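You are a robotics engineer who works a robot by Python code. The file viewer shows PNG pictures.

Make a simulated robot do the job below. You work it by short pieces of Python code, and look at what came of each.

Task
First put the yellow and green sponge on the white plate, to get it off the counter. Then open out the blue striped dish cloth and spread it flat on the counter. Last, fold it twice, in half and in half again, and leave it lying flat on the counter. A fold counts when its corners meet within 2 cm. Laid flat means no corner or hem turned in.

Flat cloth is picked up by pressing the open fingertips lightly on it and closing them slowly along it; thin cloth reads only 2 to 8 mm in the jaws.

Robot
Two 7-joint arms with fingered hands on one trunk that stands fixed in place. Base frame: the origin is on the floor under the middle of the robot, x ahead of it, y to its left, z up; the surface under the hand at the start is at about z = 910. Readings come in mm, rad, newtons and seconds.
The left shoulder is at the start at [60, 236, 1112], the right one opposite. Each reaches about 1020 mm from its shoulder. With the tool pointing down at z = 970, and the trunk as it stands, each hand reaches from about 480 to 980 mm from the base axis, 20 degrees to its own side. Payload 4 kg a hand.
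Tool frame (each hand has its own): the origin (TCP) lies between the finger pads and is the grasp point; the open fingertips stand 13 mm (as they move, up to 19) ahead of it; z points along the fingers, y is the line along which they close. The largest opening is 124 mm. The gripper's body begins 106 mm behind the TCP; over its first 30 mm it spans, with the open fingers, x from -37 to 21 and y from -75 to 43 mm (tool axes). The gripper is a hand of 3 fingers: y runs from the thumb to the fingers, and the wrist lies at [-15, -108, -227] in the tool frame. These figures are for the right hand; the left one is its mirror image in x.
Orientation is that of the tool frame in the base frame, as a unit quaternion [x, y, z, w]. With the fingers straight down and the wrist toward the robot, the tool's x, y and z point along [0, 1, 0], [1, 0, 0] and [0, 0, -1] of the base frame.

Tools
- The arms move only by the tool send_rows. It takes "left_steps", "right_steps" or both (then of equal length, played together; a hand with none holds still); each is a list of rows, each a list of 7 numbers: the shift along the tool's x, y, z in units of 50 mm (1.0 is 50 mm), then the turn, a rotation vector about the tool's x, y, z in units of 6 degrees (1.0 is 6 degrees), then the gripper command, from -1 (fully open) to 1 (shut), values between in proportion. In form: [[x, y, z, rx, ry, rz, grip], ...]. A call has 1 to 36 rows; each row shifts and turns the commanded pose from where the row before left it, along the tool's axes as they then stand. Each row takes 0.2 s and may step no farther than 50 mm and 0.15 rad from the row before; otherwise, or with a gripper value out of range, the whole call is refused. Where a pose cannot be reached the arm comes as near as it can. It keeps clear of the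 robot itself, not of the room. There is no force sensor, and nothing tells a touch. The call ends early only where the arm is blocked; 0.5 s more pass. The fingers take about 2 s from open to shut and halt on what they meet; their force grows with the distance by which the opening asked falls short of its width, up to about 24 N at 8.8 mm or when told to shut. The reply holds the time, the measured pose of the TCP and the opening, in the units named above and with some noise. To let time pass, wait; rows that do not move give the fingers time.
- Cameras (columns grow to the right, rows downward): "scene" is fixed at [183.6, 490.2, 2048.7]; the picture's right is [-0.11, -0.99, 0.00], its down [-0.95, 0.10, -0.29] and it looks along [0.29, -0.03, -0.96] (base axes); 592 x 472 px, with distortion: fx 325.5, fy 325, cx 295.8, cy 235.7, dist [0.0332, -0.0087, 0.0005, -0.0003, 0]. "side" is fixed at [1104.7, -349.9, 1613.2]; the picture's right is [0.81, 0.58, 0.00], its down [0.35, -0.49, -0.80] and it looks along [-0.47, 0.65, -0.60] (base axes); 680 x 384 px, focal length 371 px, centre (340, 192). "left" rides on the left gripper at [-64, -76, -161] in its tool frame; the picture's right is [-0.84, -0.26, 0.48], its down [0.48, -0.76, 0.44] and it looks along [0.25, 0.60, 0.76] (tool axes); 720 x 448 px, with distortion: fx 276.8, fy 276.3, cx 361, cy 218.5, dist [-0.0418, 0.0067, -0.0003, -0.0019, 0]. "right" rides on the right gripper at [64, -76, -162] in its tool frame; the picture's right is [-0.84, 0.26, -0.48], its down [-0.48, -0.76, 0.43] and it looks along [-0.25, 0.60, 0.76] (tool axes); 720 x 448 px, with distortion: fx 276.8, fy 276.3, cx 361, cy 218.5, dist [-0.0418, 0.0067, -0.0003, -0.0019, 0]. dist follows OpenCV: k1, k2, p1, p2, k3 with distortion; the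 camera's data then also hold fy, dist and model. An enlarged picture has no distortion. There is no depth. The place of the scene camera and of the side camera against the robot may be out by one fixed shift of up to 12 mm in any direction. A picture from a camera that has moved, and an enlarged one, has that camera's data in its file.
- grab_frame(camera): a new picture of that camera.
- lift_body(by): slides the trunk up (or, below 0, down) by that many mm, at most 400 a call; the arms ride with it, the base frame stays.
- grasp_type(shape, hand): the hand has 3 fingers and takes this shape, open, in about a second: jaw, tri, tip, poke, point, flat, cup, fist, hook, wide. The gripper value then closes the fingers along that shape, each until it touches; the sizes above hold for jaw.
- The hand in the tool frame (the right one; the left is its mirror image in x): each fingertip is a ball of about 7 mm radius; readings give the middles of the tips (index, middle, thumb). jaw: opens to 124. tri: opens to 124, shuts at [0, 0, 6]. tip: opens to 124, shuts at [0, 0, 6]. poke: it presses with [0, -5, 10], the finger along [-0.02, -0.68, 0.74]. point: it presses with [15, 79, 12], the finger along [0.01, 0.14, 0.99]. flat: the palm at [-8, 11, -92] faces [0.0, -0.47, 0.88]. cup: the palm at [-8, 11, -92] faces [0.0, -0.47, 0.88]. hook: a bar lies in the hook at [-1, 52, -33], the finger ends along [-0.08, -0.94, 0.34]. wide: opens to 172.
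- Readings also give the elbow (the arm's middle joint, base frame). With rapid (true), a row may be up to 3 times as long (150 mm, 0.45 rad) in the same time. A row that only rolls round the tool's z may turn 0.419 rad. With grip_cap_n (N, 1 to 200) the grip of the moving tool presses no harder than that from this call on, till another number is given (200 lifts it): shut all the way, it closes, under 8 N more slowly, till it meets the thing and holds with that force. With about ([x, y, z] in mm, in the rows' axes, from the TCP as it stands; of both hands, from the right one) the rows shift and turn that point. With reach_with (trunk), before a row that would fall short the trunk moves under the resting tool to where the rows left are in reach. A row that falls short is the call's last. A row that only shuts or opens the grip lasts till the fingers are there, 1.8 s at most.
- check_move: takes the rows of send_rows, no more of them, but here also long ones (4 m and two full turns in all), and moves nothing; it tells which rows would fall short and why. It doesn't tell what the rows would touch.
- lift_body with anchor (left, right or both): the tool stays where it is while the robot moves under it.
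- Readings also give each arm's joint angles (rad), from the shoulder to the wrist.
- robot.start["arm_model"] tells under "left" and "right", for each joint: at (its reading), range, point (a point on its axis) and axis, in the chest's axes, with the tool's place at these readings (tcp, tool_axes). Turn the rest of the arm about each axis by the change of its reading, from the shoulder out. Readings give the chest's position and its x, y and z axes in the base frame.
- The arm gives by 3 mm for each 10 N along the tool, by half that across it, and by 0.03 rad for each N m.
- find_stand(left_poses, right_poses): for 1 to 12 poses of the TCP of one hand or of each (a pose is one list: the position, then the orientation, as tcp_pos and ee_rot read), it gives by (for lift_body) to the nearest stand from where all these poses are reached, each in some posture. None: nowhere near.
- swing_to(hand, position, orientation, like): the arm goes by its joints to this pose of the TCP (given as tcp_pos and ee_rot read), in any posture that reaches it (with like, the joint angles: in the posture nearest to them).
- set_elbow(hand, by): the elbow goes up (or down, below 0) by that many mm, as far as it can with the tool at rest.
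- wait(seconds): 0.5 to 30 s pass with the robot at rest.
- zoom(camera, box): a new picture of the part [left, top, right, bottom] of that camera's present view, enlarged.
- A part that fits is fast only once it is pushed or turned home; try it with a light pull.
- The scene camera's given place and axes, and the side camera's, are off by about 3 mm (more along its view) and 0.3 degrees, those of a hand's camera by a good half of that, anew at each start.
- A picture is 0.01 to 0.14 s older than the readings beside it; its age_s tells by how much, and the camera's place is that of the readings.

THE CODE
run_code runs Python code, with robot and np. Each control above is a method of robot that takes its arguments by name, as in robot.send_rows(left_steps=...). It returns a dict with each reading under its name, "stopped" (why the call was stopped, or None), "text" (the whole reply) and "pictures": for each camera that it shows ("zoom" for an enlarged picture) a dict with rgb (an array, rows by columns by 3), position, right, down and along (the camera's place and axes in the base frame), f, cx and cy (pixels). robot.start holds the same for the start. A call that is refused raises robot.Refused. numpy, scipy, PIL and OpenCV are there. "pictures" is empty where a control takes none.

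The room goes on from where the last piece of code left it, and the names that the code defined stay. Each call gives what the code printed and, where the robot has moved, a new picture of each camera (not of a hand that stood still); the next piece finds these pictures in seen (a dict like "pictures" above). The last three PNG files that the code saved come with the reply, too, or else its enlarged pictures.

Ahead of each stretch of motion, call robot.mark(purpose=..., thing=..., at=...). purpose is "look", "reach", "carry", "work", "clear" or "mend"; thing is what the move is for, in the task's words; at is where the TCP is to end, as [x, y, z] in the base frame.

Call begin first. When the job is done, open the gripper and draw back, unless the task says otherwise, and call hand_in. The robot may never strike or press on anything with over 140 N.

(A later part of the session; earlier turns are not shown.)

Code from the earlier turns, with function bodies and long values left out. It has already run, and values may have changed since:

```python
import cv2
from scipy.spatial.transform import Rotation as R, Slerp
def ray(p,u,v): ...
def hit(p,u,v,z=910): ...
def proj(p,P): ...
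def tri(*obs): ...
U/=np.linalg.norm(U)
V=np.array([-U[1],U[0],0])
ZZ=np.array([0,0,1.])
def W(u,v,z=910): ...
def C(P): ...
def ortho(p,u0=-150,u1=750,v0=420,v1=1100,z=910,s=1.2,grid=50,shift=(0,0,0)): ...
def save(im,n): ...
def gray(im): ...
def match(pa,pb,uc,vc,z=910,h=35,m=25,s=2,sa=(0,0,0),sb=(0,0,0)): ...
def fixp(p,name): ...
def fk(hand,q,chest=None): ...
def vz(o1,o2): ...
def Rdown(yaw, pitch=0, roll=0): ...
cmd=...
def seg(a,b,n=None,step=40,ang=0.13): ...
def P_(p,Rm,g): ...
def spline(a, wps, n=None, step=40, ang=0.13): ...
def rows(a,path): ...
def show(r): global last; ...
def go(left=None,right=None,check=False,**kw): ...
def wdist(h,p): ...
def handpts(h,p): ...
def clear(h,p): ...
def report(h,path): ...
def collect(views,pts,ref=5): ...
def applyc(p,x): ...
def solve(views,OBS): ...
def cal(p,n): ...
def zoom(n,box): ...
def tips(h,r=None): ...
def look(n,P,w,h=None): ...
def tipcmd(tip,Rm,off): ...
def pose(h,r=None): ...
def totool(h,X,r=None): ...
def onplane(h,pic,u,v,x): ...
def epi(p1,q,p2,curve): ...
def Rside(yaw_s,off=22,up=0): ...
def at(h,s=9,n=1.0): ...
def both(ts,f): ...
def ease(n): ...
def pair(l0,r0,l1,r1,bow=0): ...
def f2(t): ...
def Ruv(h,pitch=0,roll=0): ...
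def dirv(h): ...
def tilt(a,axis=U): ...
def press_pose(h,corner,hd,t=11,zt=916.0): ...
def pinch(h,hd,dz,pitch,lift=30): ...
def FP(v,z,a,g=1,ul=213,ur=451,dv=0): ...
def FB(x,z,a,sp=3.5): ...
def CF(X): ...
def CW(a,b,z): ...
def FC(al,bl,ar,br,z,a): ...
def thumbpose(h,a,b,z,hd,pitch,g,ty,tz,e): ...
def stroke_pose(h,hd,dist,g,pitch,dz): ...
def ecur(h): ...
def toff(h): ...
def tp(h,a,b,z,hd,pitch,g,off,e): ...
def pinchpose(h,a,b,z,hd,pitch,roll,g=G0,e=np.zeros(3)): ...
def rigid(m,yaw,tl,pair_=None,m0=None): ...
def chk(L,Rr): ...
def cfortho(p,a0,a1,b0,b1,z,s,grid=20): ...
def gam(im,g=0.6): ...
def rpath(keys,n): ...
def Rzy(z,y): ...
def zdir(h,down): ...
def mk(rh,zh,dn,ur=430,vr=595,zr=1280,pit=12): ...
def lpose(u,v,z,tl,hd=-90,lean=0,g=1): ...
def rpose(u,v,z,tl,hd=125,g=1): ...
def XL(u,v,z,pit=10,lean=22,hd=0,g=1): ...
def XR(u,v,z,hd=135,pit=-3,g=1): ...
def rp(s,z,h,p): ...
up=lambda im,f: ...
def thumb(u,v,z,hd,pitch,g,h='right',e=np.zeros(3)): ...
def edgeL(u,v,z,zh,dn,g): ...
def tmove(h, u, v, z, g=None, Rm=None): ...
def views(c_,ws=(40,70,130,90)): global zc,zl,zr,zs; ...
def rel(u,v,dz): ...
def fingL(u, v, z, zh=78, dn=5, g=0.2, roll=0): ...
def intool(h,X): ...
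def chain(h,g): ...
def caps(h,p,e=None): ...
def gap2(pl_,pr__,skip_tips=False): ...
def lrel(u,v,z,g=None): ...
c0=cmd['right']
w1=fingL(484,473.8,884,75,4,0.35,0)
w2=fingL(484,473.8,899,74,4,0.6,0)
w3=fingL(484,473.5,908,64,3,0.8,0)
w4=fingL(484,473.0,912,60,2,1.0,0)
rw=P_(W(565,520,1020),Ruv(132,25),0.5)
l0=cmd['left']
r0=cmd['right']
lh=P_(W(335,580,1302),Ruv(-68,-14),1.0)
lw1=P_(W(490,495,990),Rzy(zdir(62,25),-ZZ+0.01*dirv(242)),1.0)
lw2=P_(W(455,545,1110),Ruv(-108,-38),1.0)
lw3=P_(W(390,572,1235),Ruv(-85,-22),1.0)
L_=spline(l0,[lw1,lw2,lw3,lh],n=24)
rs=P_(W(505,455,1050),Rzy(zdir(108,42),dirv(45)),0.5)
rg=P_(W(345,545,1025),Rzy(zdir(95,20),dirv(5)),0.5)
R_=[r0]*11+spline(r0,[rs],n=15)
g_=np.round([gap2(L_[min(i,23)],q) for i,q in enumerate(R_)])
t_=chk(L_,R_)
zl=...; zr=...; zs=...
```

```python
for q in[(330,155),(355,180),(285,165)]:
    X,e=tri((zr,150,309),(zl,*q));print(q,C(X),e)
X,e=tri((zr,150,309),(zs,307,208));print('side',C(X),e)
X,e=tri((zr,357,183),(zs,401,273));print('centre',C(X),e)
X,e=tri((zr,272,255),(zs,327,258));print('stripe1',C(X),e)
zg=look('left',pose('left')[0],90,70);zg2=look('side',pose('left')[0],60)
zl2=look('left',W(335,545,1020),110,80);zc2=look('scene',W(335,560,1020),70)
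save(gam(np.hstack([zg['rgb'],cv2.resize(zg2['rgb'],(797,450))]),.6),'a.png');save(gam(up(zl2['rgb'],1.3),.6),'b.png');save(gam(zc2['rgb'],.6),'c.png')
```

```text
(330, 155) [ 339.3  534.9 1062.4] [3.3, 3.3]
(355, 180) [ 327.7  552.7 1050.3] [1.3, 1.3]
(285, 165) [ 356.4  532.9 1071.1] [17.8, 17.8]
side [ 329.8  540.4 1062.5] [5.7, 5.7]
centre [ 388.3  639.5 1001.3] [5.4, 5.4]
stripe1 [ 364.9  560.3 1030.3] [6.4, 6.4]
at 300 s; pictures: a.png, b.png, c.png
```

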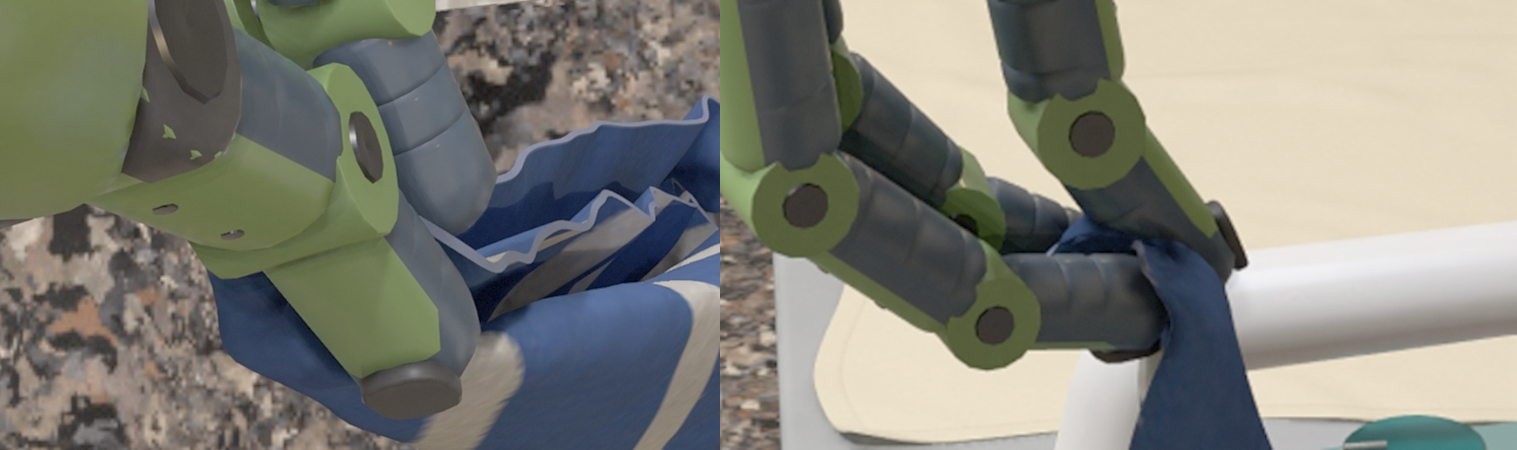

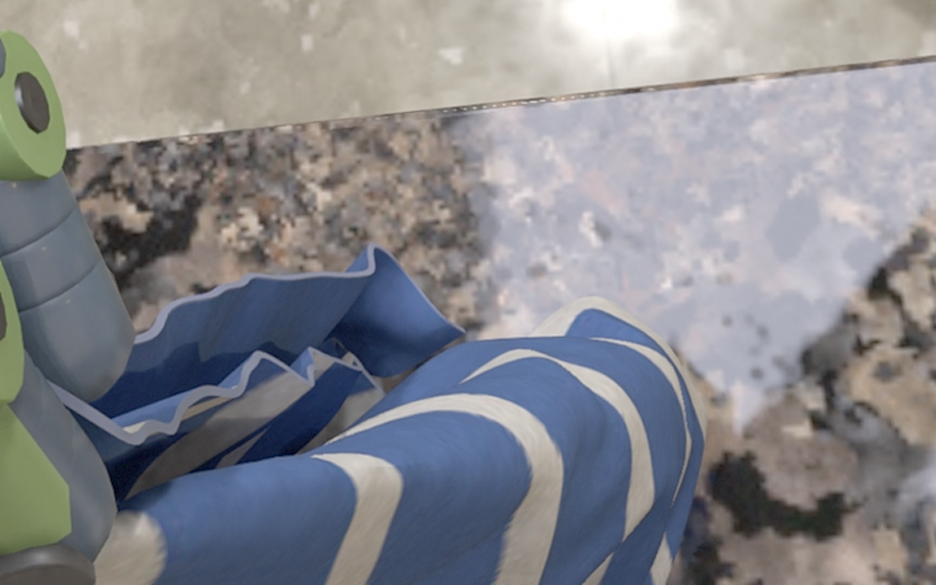

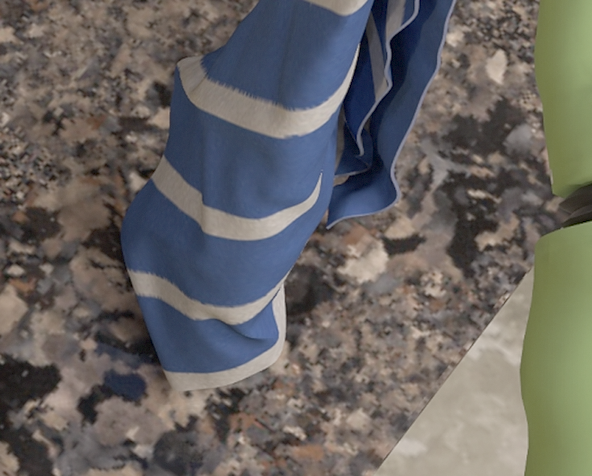

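```python
c=W(335,548,1050)
zl=look('left',c,80,60);zr=look('right',c,150,120);zc=look('scene',c,45);zs=look('side',c,80)
save(gam(np.hstack([zl['rgb'],zr['rgb']]),.55),'a.png');save(gam(up(zc['rgb'],1.3),.6),'b.png');save(gam(up(zs['rgb'],1.3),.6),'c.png')
```

```text
at 300 s; pictures: a.png, b.png, c.png
```

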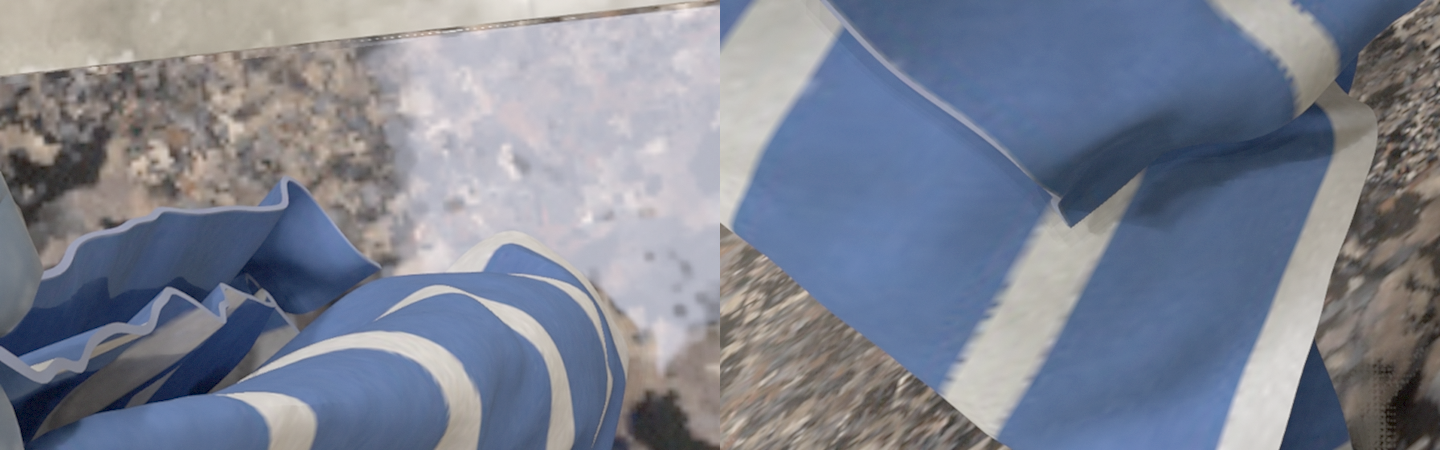

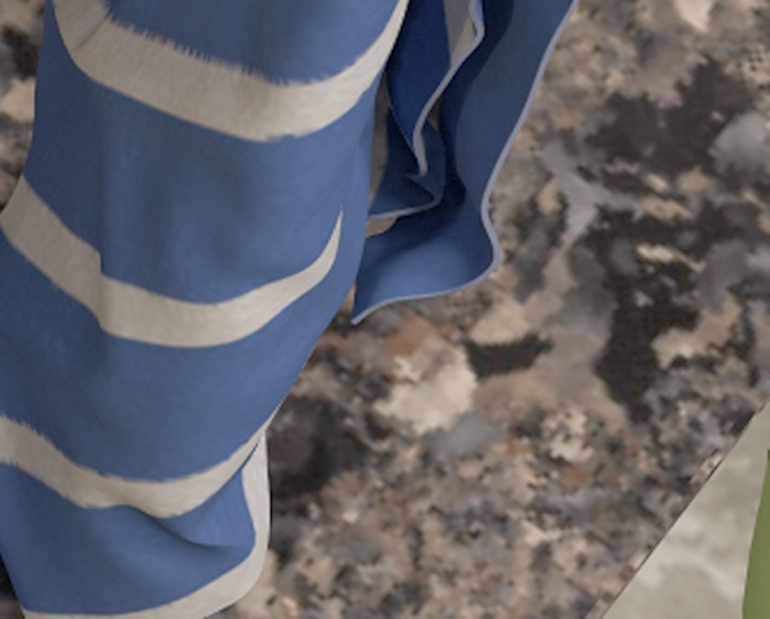

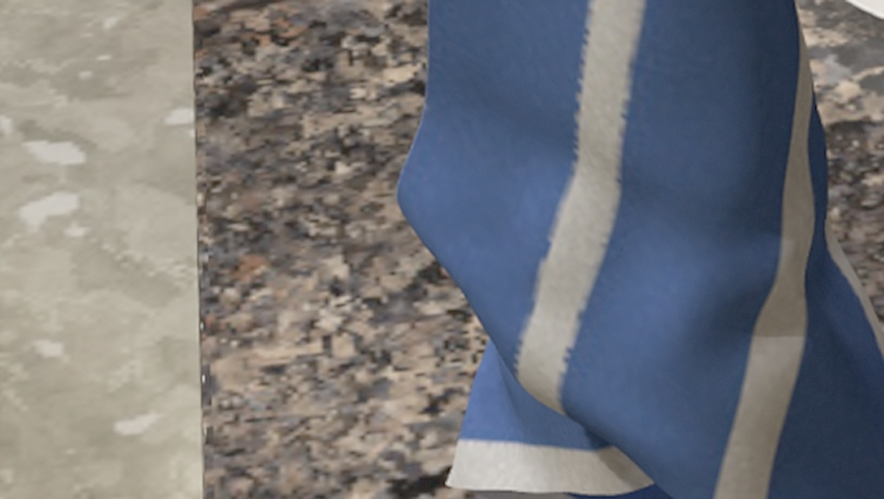

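```python
f=1.3
for n,o in dict(tip=((zl,380,268),(zr,351,227),(zc,353/f,322/f)),kink=((zl,285,178),(zc,499/f,258/f),(zs,398/f,195/f)),kinkr=((zl,285,178),(zr,335,197)),stripe_f=((zr,577,117),(zs,517/f,375/f)),stripe_b=((zr,615,78),(zs,566/f,412/f))).items():
    X,e=tri(*o);print(n,C(X),e)
hemR=[(351,227),(335,197),(300,168),(230,115),(160,60),(100,5)]
for q in[(355,245),(320,208),(285,178),(280,203),(240,208),(170,210)]:
    X,e,w_=epi(zl,q,zr,hemR);print('hem',q,C(X),e,w_)
lowR=[(351,227),(385,200),(425,167),(470,152),(530,138),(577,117)]
for q in[(350,290),(320,308),(290,312)]:
    X,e,w_=epi(zl,q,zr,lowR);print('low',q,C(X),e,w_)
for q in[(430,250),(470,315),(495,350)]:
    X,e,w_=epi(zs,(q[0]/f,q[1]/f),zr,lowR);print('lowS',q,C(X),e,w_)
# lobe
st=np.array([(0,215),(60,280),(105,315),(180,325),(250,318),(310,275),(340,215)])/f
for q in[(100,40),(40,150),(15,190)]:
    X,e,w_=epi(zr,q,zc,st);print('lobe stripeA',q,C(X),e,w_*f)
st=np.array([(0,440),(70,475),(150,495),(210,480),(265,430)])/f
for q in[(385,215),(330,300),(260,400)]:
    X,e,w_=epi(zr,q,zc,st);print('lobe stripeB',q,C(X),e,w_*f)
print(C(zr['position']),C(zl['position']))
```

```text
tip [ 331.7  554.3 1046.9] [2.0, 1.0, 1.2]
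kink [ 344.4  538.6 1075.6] [1.1, 1.5, 0.5]
kinkr [ 344.3  537.2 1065.8] [2.7, 2.7]
stripe_f [ 363.5  559.9 1038.3] [1.2, 1.2]
stripe_b [ 370.7  569.7 1034.4] [0.0, 0.0]
hem (355, 245) [ 334.5  552.3 1063.5] [0.0, 0.0] [304.4 171.6]
hem (320, 208) [ 337.9  546.2 1078.5] [0.0, 0.0] [253.3 132.7]
hem (285, 178) [ 340.7  542.  1095.2] [0.0, 0.0] [183.3  78.3]
hem (280, 203) [ 339.3  547.9 1108.3] [0.0, 0.0] [107.5  11.9]
hem (240, 208) [ 343.2  547.2 1111. ] [3.1, 3.1] [100.   5.]
hem (170, 210) [ 350.4  544.5 1113.5] [8.6, 8.6] [102.5   7.3]
low (350, 290) [ 339.4  559.8 1045.8] [0.1, 0.1] [411.7 178. ]
low (320, 308) [ 346.6  563.  1042. ] [0.0, 0.0] [468.1 152.6]
low (290, 312) [ 353.9  563.2 1037.4] [0.0, 0.0] [522.5 139.8]
lowS (430, 250) [ 335.4  544.4 1053.2] [0.1, 0.1] [351. 227.]
lowS (470, 315) [ 352.5  551.6 1048.5] [0.0, 0.0] [477.5 150.2]
lowS (495, 350) [ 356.9  556.1 1041.8] [0.0, 0.0] [525.  139.2]
lobe stripeA (100, 40) [ 324.   565.8 1095.7] [3.2, 3.2] [340. 215.]
lobe stripeA (40, 150) [ 312.8  562.2 1086.6] [0.0, 0.0] [311.2 272.5]
lobe stripeA (15, 190) [ 290.3  590.3 1069.4] [0.0, 0.0] [ 99.4 310.6]
lobe stripeB (385, 215) [ 320.2  561.4 1031.4] [11.5, 11.5] [265. 430.]
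lobe stripeB (330, 300) [ 292.2  598.7 1001.8] [3.1, 3.1] [  0. 440.]
lobe stripeB (260, 400) [ 291.4  570.9 1011.8] [0.0, 0.0] [120.  487.5]
[ 441.6  332.6 1187.7] [ 262.4  587.7 1478.2]
at 300 s; pictures: none, as the robot has not moved
```

```python
l0=cmd['left'];r0=cmd['right']
lh2=P_(l0[0],Ruv(-13,-14),1.0)
def thR(u,v,z,zh=95,dn=18,g=0.48):
    Rm=Rzy(zdir(zh,dn),dirv(zh-90));o=np.array([0,-((1-g)*31+7),7.7]);return P_(W(u,v,z)-Rm@o-ecur('right'),Rm,g)
rp_=thR(372,508,1064)
L_=spline(l0,[lh2],n=12);R_=spline(r0,[rp_],n=12)
rg=thR(348,570,1057)
# look ahead: spread and lay
def lpose(u,v,z,tl,hd=-85,lean=15,g=1): return P_(W(u,v,z),tilt(tl)@tilt(-lean,V)@Ruv(hd),g)
def rpose(u,v,z,tl,hd=90,lean=-15,g=1): return P_(W(u,v,z),tilt(tl)@tilt(lean,V)@Ruv(hd),g)
La=[lh2,lpose(270,560,1280,10,-45,10),lpose(225,500,1230,10,-75),lpose(222,455,1215,10),lpose(222,450,1165,10),lpose(222,580,1115,20),lpose(222,708,1050,30),lpose(222,620,1005,35),lpose(222,525,935,40)]
Ra=[rg,P_(W(450,530,1100),Rzy(zdir(90,45),dirv(30)),1),P_(W(490,490,1185),Rzy(zdir(80,68),dirv(65)),1),rpose(495,455,1215,10),rpose(495,450,1165,10),rpose(495,580,1115,20),rpose(495,708,1050,38),rpose(495,620,1005,35),rpose(495,525,935,35)]
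print(C(Ra[-1][1][:,2]),C(La[-1][1][:,2]))
report('left',La);report('right',Ra)
t_=chk(L_+La,R_+Ra);print(t_.split('\nleft fingertips')[0])
```

```text
[ 0.3  0.6 -0.8] [ 0.3  0.6 -0.7]
left 9 rows; wrist max 722 {'kettle': 152, 'handle': 286, 'switch': 215, 'shelf': 126}
right 9 rows; wrist max 656 {'kettle': 143, 'handle': 149, 'switch': 127, 'shelf': 275}
every row is in reach
at 300 s; pictures: scene, side
```

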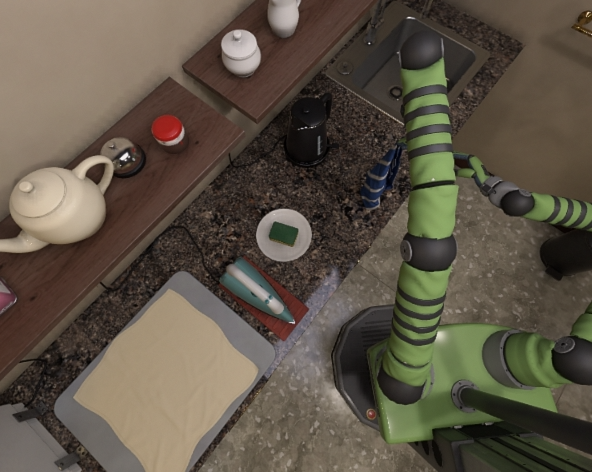

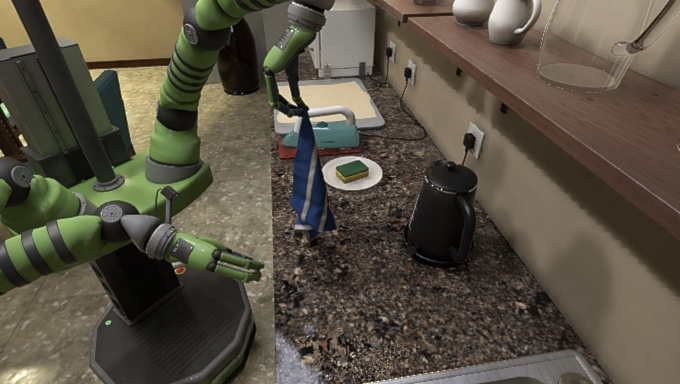

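```python
robot.mark(purpose='mend',thing='blue striped dish cloth (take its second blue corner)',at=[float(x) for x in rg[0]])
go(left=L_,right=R_)
print([C(t) for t in tips('right')])
def views3(c,w=(90,150,45,80)):
    global zc,zs,zr,zl
    zl=look('left',c,w[0],w[0]*.75);zr=look('right',c,w[1],w[1]*.8);zc=look('scene',c,w[2]);zs=look('side',c,w[3])
    save(gam(np.hstack([zl['rgb'],zr['rgb']]),.55),'a.png');save(gam(up(zc['rgb'],1.3),.6),'b.png');save(gam(up(zs['rgb'],1.3),.6),'c.png')
```

```text
left uvz [ 334.3  577.8 1303.9] err [-0.7 -2.2  1.9] aerr 0.3 g 1.00 gap 0.2 [[-7.3, 8.2, 4.6], [8.5, 7.2, 5.1], [1.8, -5.1, 6.9]] q [-0.778, 0.667, -1.054, 0.962, -2.559, -1.557, 2.049]
right uvz [ 396.8  501.8 1065.7] err [-1.2 -3.   3.5] aerr 0.1 g 0.48 gap 32.1 [[8.0, 23.5, 4.5], [-8.4, 23.6, 4.6], [-1.3, -25.1, 7.5]] q [0.541, 1.607, 1.415, 2.241, 0.173, -1.581, -0.447]
t 303.4 stopped None chest [3.2, -0.8, 1111.3]
[array([ 419.6,  510.6, 1071.9]), array([ 420.1,  505.6, 1056.3]), array([ 371.2,  506.4, 1062.1])]
at 304 s; pictures: scene, right, left, side
```

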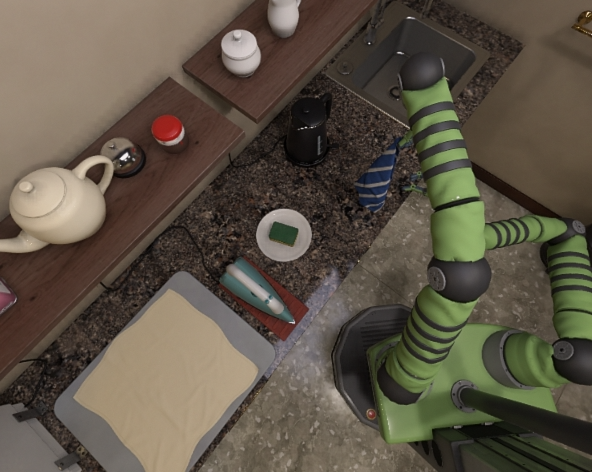

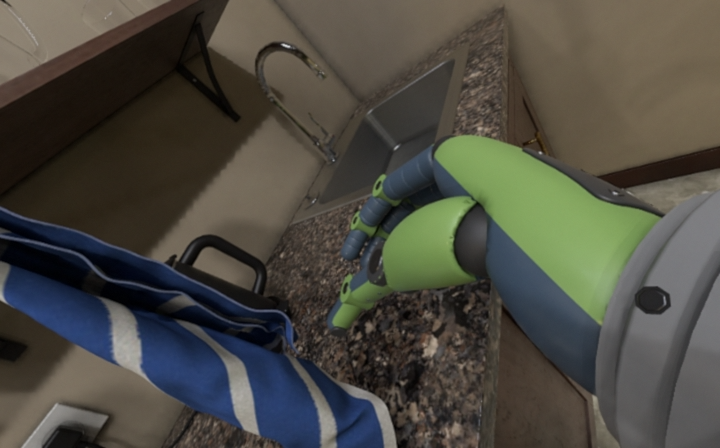

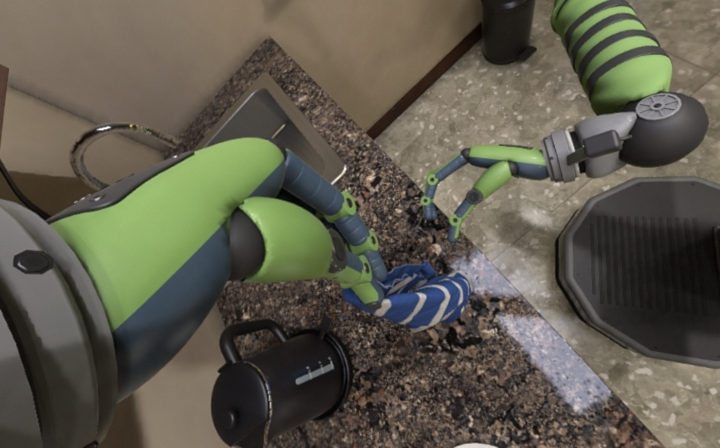

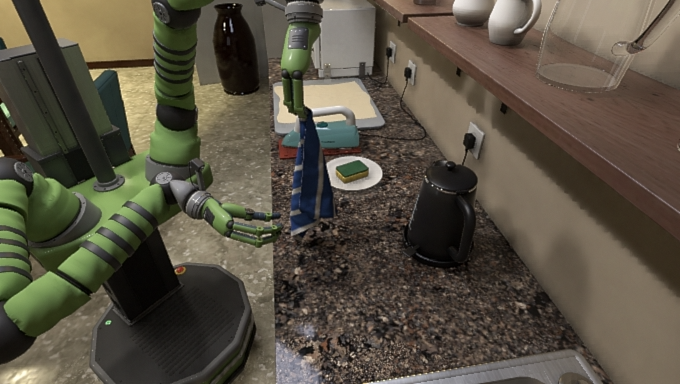

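```python
views3(W(353,555,1055))
```

```text
at 304 s; pictures: a.png, b.png, c.png
```

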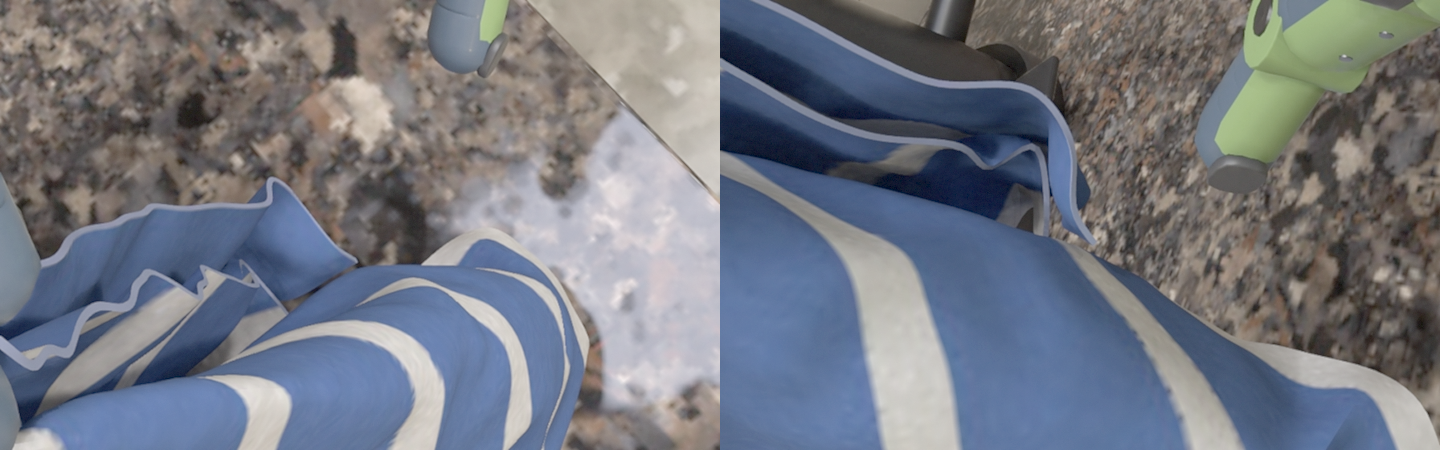

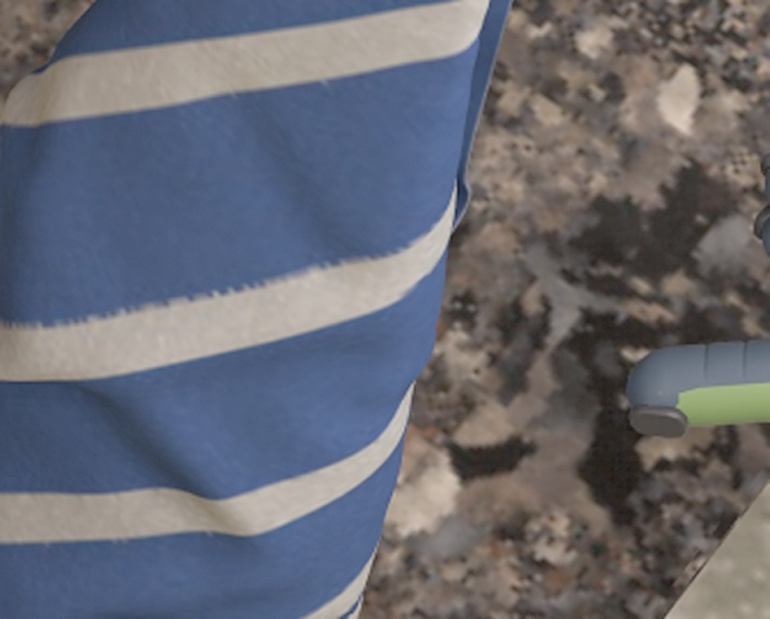

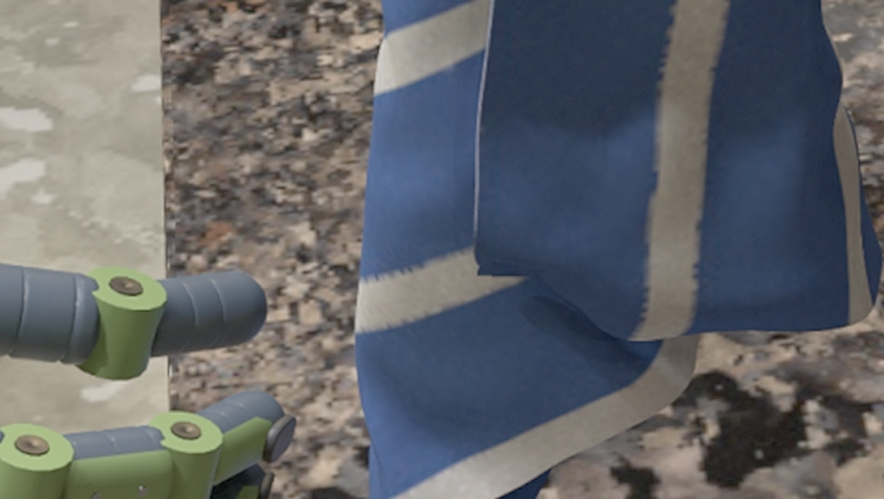

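```python
f=1.3
for n,o in dict(tip=((zl,357,262),(zr,374,243),(zs,478/f,273/f)),kink=((zl,272,179),(zr,322,95)),stripe=((zs,632/f,338/f),(zr,371,195)),BLkink=((zl,243,262),(zr,312,146))).items():
    X,e=tri(*o);print(n,C(X),e)
hemR=[(374,243),(355,212),(352,160),(340,118),(318,92),(290,85),(215,80),(150,45),(60,0)]
for q in[(335,243),(310,218),(290,195),(272,179),(268,203),(220,205)]:
    X,e,w_=epi(zl,q,zr,hemR);print('hem',q,C(X),e,w_)
lowS=np.array([(478,273),(530,276),(570,305),(610,332),(632,338),(700,335),(870,320)])/f
for q in[(335,276),(310,292),(288,302)]:
    X,e,w_=epi(zl,q,zs,lowS);print('low',q,C(X),e,w_*f)
stS=np.array([(358,305),(420,285),(480,268)])/f
for q in[(365,258),(410,320),(470,400)]:
    X,e,w_=epi(zr,q,zs,stS);print('lobe st',q,C(X),e,w_*f)
stS=np.array([(378,68),(430,42),(485,22)])/f
for q in[(20,170),(80,205),(140,250)]:
    X,e,w_=epi(zr,q,zs,stS);print('lobe st2',q,C(X),e,w_*f)
for q in[(265,290),(285,308)]:
    X,e,w_=epi(zl,q,zr,[(312,146),(322,170),(326,232)]);print('BL',q,C(X),e,w_)
```

```text
tip [ 349.6  560.7 1047.4] [1.2, 1.1, 0.3]
kink [ 370.7  561.4 1073.3] [0.7, 0.7]
stripe [ 362.4  591.2 1034.9] [0.8, 0.8]
BLkink [ 363.6  580.  1060.3] [1.2, 1.2]
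hem (335, 243) [ 353.9  561.6 1053. ] [0.0, 0.0] [358.2 217.2]
hem (310, 218) [ 360.8  561.9 1058.3] [0.1, 0.1] [352.9 175.2]
hem (290, 195) [ 366.6  561.5 1064.2] [0.0, 0.0] [345.  135.5]
hem (272, 179) [ 370.5  561.7 1070.7] [0.0, 0.0] [329. 105.]
hem (268, 203) [ 368.6  566.7 1062.5] [0.0, 0.0] [343.  128.5]
hem (220, 205) [ 374.2  575.  1067.3] [0.0, 0.0] [318.9  93.1]
low (335, 276) [ 349.4  567.2 1045.8] [0.0, 0.0] [510.5 274.9]
low (310, 292) [ 350.6  574.4 1042.5] [0.1, 0.1] [545.  286.9]
low (288, 302) [ 352.8  580.7 1037.2] [0.0, 0.0] [576.7 309.5]
lobe st (365, 258) [ 347.8  561.1 1047.5] [0.3, 0.3] [480. 268.]
lobe st (410, 320) [ 340.2  550.7 1038.6] [0.1, 0.1] [432.5 281.5]
lobe st (470, 400) [ 331.4  538.1 1027.6] [0.0, 0.0] [376.1 299.2]
lobe st2 (20, 170) [ 340.6  567.5 1112.7] [5.0, 5.0] [485.  22.]
lobe st2 (80, 205) [ 336.7  566.5 1104.3] [0.5, 0.5] [485.  22.]
lobe st2 (140, 250) [ 333.4  552.4 1096.3] [0.0, 0.0] [419.2  47.4]
BL (265, 290) [ 356.   581.3 1051. ] [0.0, 0.0] [324. 201.]
BL (285, 308) [ 350.6  580.8 1047.5] [0.0, 0.0] [326. 232.]
at 304 s; pictures: none, as the robot has not moved
```

```python
r0=cmd['right']
zt=-U*0.03+V*0.95-ZZ*0.31;nA=U*0.78-V*0.17-ZZ*0.58
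Rg=Rzy(zt,nA);gI=0.6
def thR2(X,g=gI): return P_(X-Rg@np.array([0,-((1-g)*31+7.8),7.7])-ecur('right'),Rg,g)
Tb=W(354.3,573.5,1063.5)
rin=thR2(Tb);rpre=thR2(Tb-Rg[:,2]*32+U*3+ZZ*2)
R_=spline(r0,[rpre],n=8)+seg(rpre,rin,n=6)+[rin]
t_=chk([cmd['left']],R_);print(t_.split('\nleft fingertips')[0])
if 'every row' in t_:
    go(right=R_);print([C(t) for t in tips('right')])
    views3(W(358,568,1058))
```

```text
every row is in reach
left uvz [ 333.9  577.8 1303.7] err [-1.1 -2.2  1.7] aerr 0.2 g 1.00 gap 0.2 [[-7.3, 8.2, 4.6], [8.5, 7.2, 5.1], [1.8, -5.1, 6.9]] q [-0.78, 0.665, -1.054, 0.967, -2.559, -1.555, 2.049]
right uvz [ 367.8  563.5 1053.8] err [-3.9 -2.3  3.3] aerr 0.5 g 0.60 gap 26.1 [[8.0, 19.0, 5.0], [-9.0, 19.6, 5.4], [0.7, -19.5, 8.2]] q [0.298, 1.651, 1.529, 1.969, 0.574, -1.723, 0.044]
t 308.1 stopped None chest [2.1, 0.2, 1113.4]
[array([ 387.6,  567.2, 1047.2]), array([ 377.8,  563. , 1033.9]), array([ 352.5,  574.7, 1063.2])]
at 308 s; pictures: scene, right, side, a.png, b.png, c.png
```

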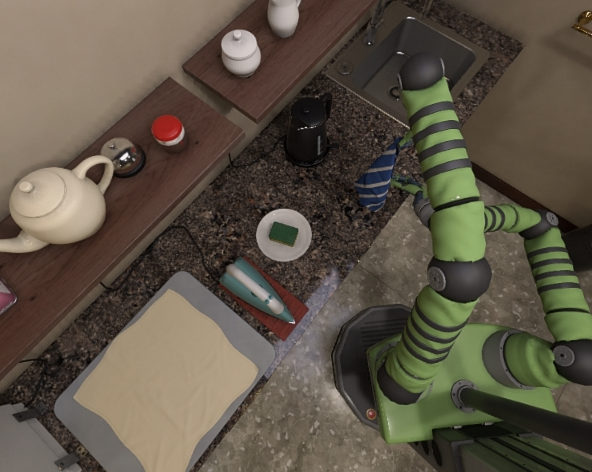

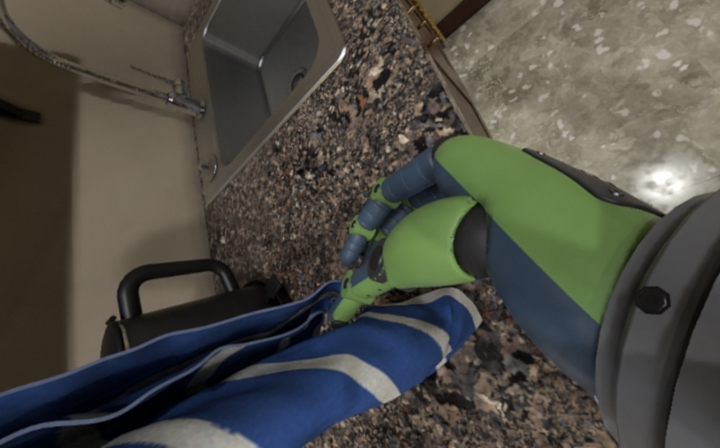

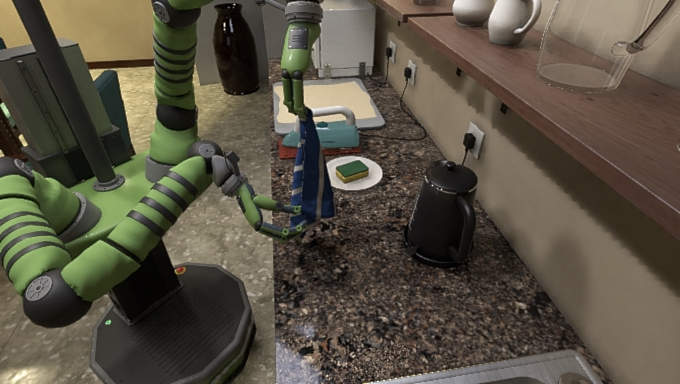

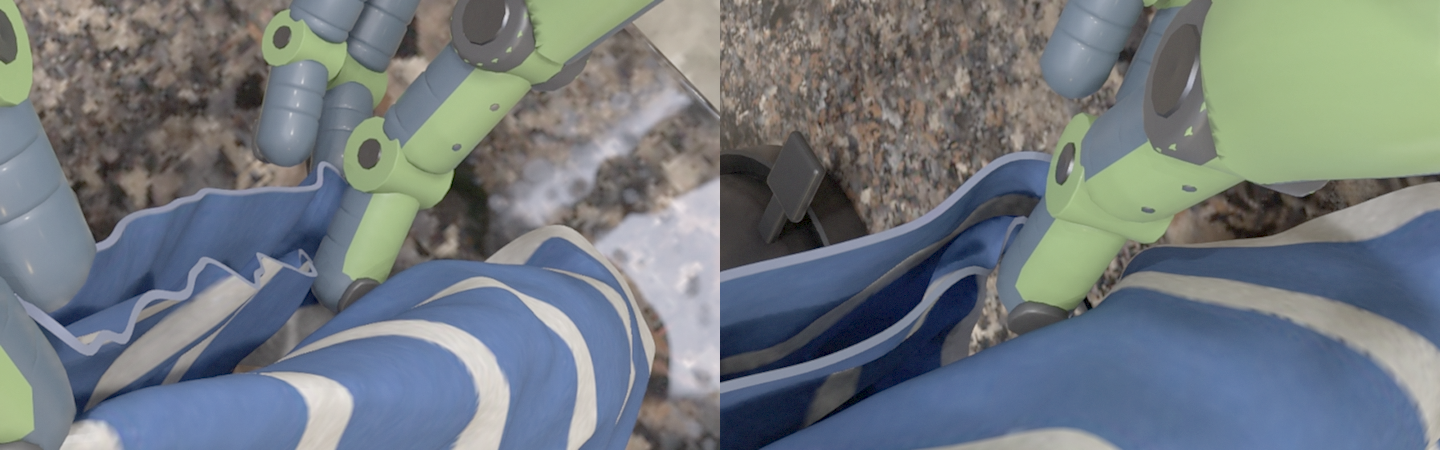

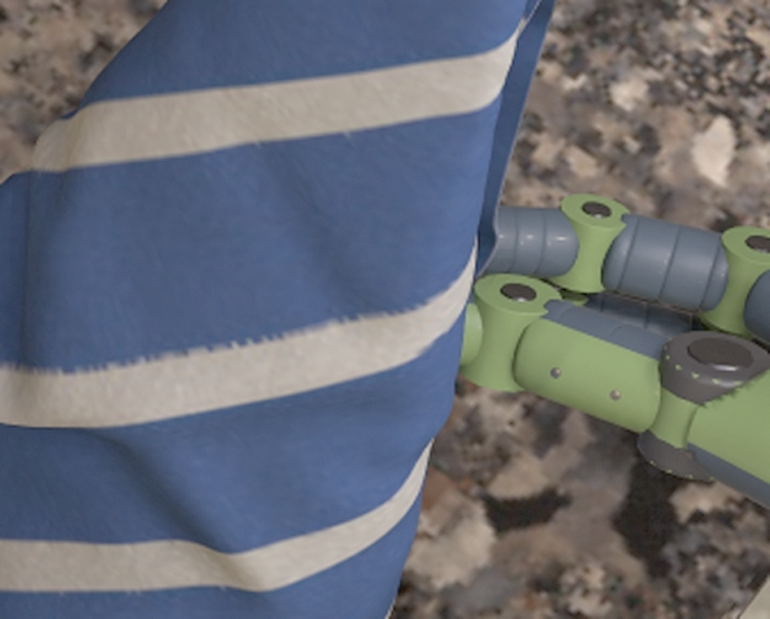

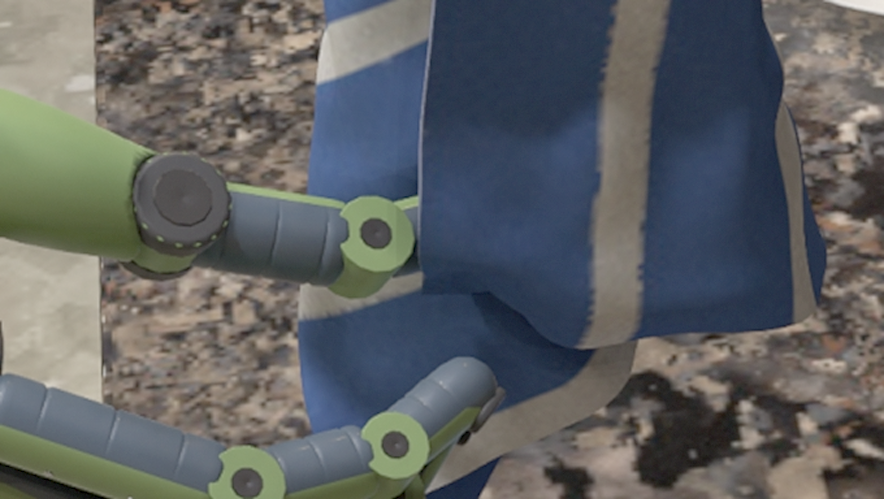

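```python
r0=cmd['right'];rc=P_(r0[0]-Rg[:,1]*9.5-Rg[:,2]*1.0,Rg,1.0)
rpull=P_(rc[0]+U*28-V*18+ZZ*10,Rg,1.0)
R_=seg(r0,rc,n=6)+[rc]*3+spline(rc,[rpull],n=4)
t_=chk([cmd['left']],R_);print(t_.split('\nleft fingertips')[0])
if 'every row' in t_:
    go(right=R_);print([C(t) for t in tips('right')])
    views3(pose('right')[0]+V*8,(100,150,50,80))
```

```text
every row is in reach
left uvz [ 334.1  577.7 1303.7] err [-0.9 -2.3  1.7] aerr 0.2 g 1.00 gap 0.2 [[-7.3, 8.2, 4.6], [8.5, 7.2, 5.1], [1.8, -5.1, 6.9]] q [-0.78, 0.667, -1.054, 0.963, -2.559, -1.557, 2.051]
right uvz [ 388.9  546.1 1069.2] err [-3.4 -2.4  2.8] aerr 0.5 g 1.00 gap 0.2 [[8.7, 4.1, 5.8], [-9.2, 3.8, 5.3], [-1.3, -7.3, 7.3]] q [0.349, 1.62, 1.569, 2.007, 0.614, -1.726, 0.012]
t 311.3 stopped None chest [2.2, -0.3, 1111.5]
[array([ 397.2,  553.2, 1071.5]), array([ 386.2,  548.1, 1058.4]), array([ 382.1,  553.9, 1070.2])]
at 313 s; pictures: scene, right, side, a.png, b.png, c.png
```

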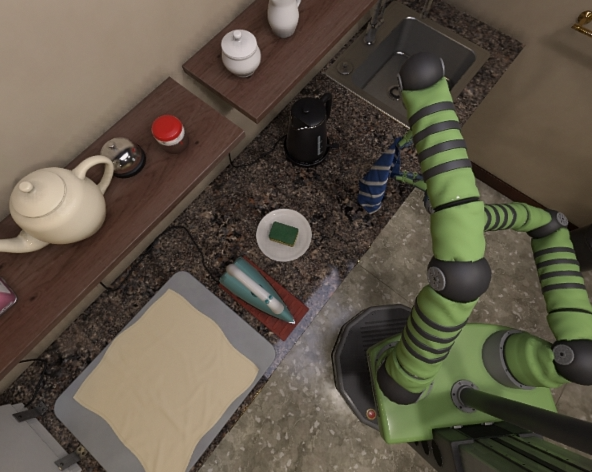

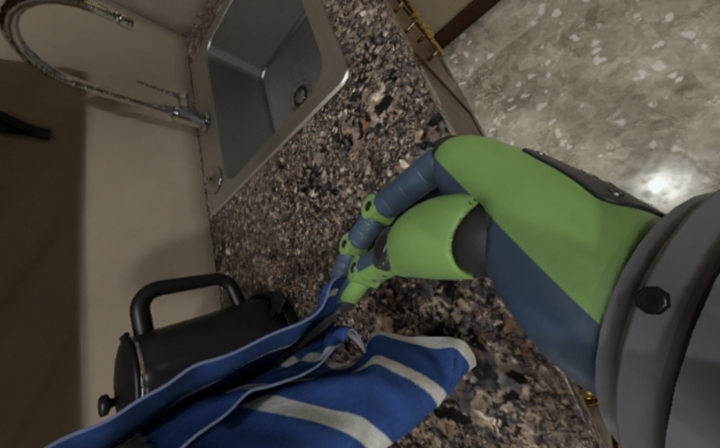

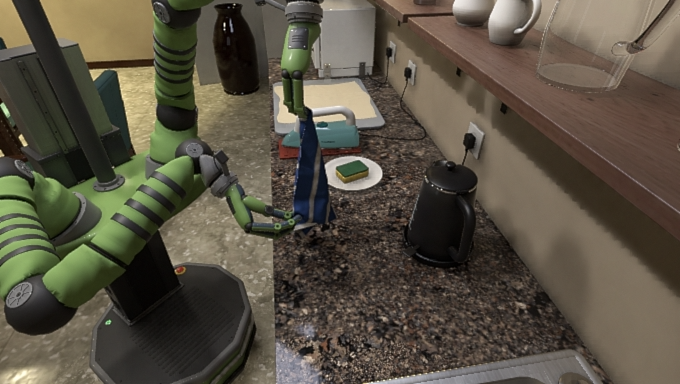

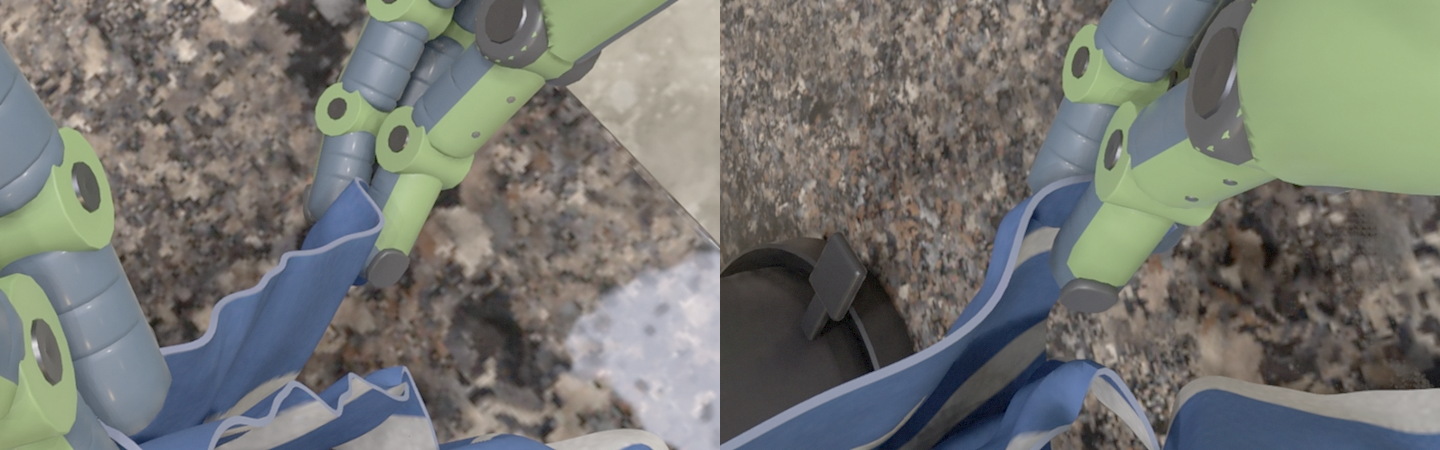

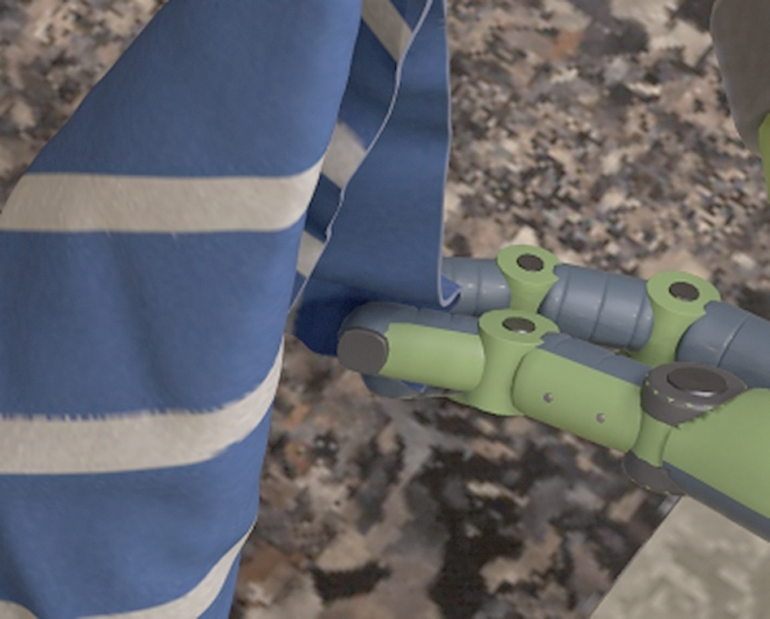

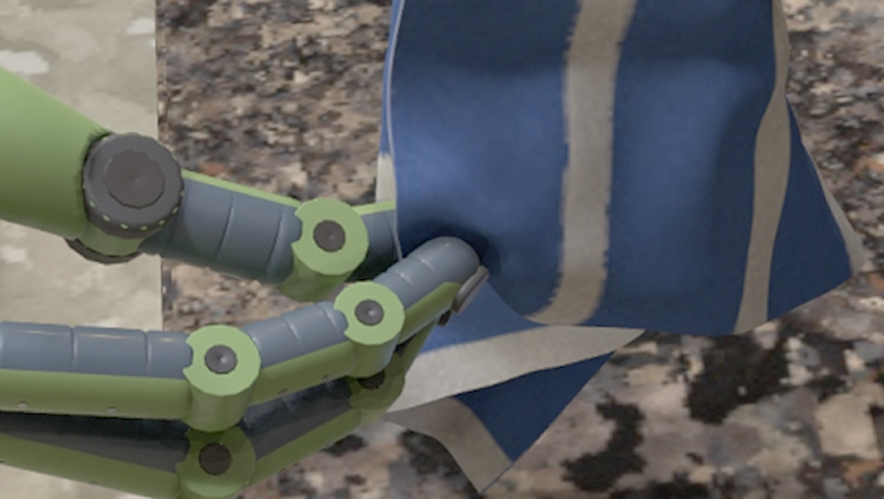

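```python
l0=cmd['left'];r0=cmd['right']
def lpose(u,v,z,tl,hd=-85,lean=15,g=1): return P_(W(u,v,z),tilt(tl)@tilt(-lean,V)@Ruv(hd),g)
def rpose(u,v,z,tl,hd=90,lean=3,g=1): return P_(W(u,v,z),tilt(tl)@tilt(lean,V)@Ruv(hd),g)
l1=lpose(238,545,1228,12);r1=rpose(484,545,1228,15)
print(C(l1[1][:,2]),C(r1[1][:,2]))
D0=np.linalg.norm(l0[0]-r0[0]);d0=(r0[0]-l0[0])/D0;d1=U
sl=Slerp([0,1],R.from_matrix([l0[1],l1[1]]));sr=Slerp([0,1],R.from_matrix([r0[1],r1[1]]))
om=np.arccos(d0@d1);L_=[];R_=[]
for t in ease(22):
    d=(np.sin((1-t)*om)*d0+np.sin(t*om)*d1)/np.sin(om);D=D0+(246-D0)*t-10*np.sin(np.pi*t)
    pl_=l0[0]+(l1[0]-l0[0])*t;pl_[2]=l0[0][2]+(l1[0][2]-l0[0][2])*t**2
    L_.append(P_(pl_,sl(t).as_matrix(),1));R_.append(P_(pl_+d*D,sr(t).as_matrix(),1))
report('left',L_);report('right',R_);print(np.round(C(R_[10][0])),np.round(C(R_[-1][0])))
print(max(np.linalg.norm(r[3:6])*6 for r in rows(l0,L_)),max(np.linalg.norm(r[3:6])*6 for r in rows(r0,R_)))
La=[lpose(232,450,1215,10),lpose(232,445,1165,10),lpose(232,580,1115,20),lpose(232,705,1050,30),lpose(232,620,1005,30),lpose(232,525,935,25)]
Ra=[rpose(495,450,1215,15),rpose(495,445,1165,15),rpose(495,580,1115,25),rpose(495,705,1050,38),rpose(495,620,1005,45),rpose(495,525,935,50)]
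t_=chk(L_+La,R_+Ra);print(t_.split('\nleft fingertips')[0])
if 'every row' in t_:
    robot.mark(purpose='mend',thing='blue striped dish cloth (open it out by both blue corners)',at=[float(x) for x in R_[-1][0]])
    go(left=L_,right=R_)
```

```text
[ 0.3  0.2 -0.9] [-0.1  0.3 -1. ]
left 22 rows; wrist max 720 {'kettle': 285, 'handle': 360, 'switch': 398, 'shelf': 185}
right 22 rows; wrist max 663 {'kettle': 278, 'handle': 321, 'switch': 260, 'shelf': 277}
[ 471.  543. 1139.] [ 484.  545. 1228.]
4.288149923117199 7.371422590767589
every row is in reach
left uvz [ 237.4  543.4 1229.8] err [-0.6 -1.6  1.8] aerr 0.3 g 1.00 gap 0.2 [[-7.3, 8.2, 4.6], [8.5, 7.2, 5.1], [1.8, -5.1, 6.9]] q [-0.784, 0.302, -0.826, 1.51, -2.772, -1.559, 0.705]
right uvz [ 480.1  541.6 1229.1] err [-3.9 -3.4  1.1] aerr 0.1 g 1.00 gap 0.2 [[8.7, 4.1, 5.8], [-9.2, 3.8, 5.3], [-1.3, -7.3, 7.3]] q [0.286, 1.129, 1.621, 1.311, 1.644, -1.127, -2.897]
t 322.6 stopped None chest [2.1, -0.2, 1110.0]
at 323 s; pictures: scene, right, left, side
```

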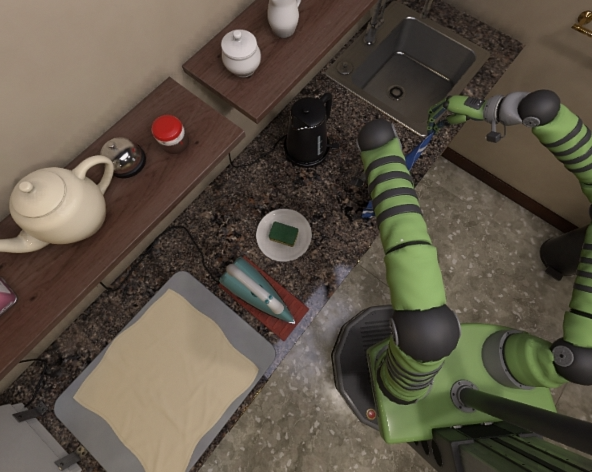

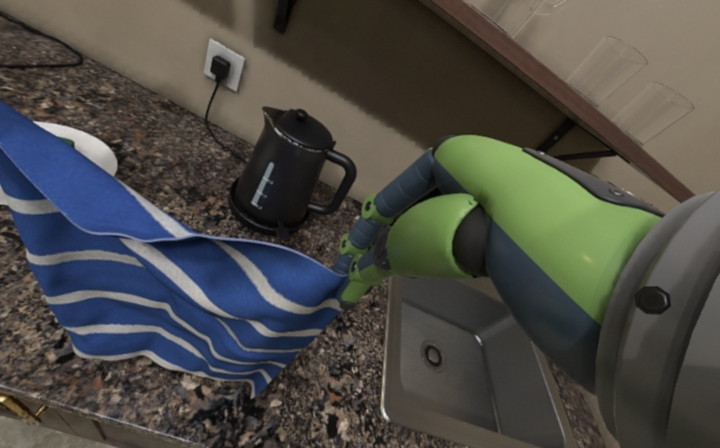

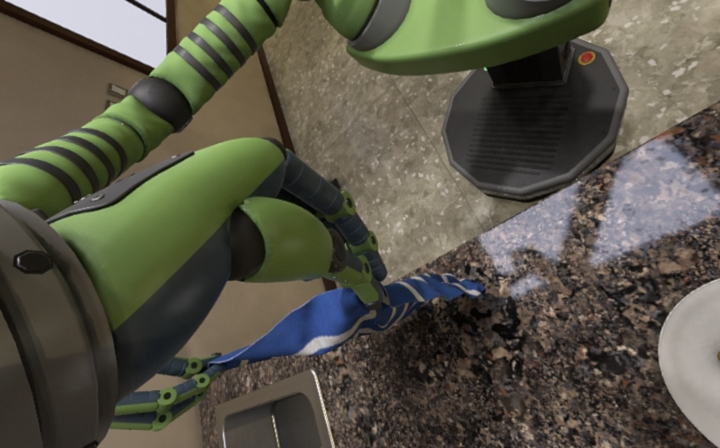

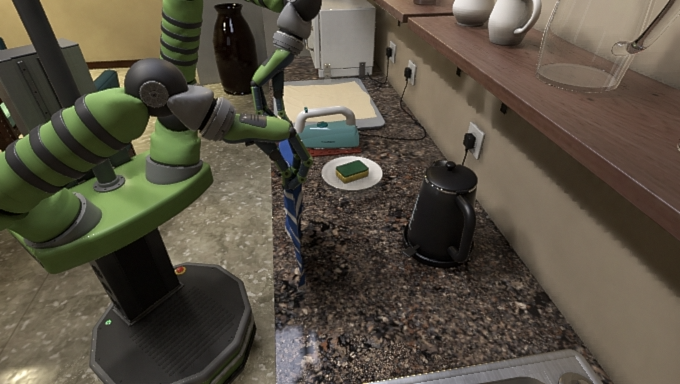

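```python
pl0=cal(robot.grab_frame(camera='left')['pictures']['left'],'left');pr0=cal(robot.grab_frame(camera='right')['pictures']['right'],'right')
zl=zoom('left',[190,250,500,420]);zr=zoom('right',[0,90,360,420]);zs=look('side',W(370,545,1060),240)
save(gam(up(zl['rgb'],1.5),.7),'a.png');save(gam(up(zr['rgb'],1.5),.7),'b.png');save(gam(up(zs['rgb'],1.3),.7),'c.png')
```

```text
at 328 s; pictures: a.png, b.png, c.png
```

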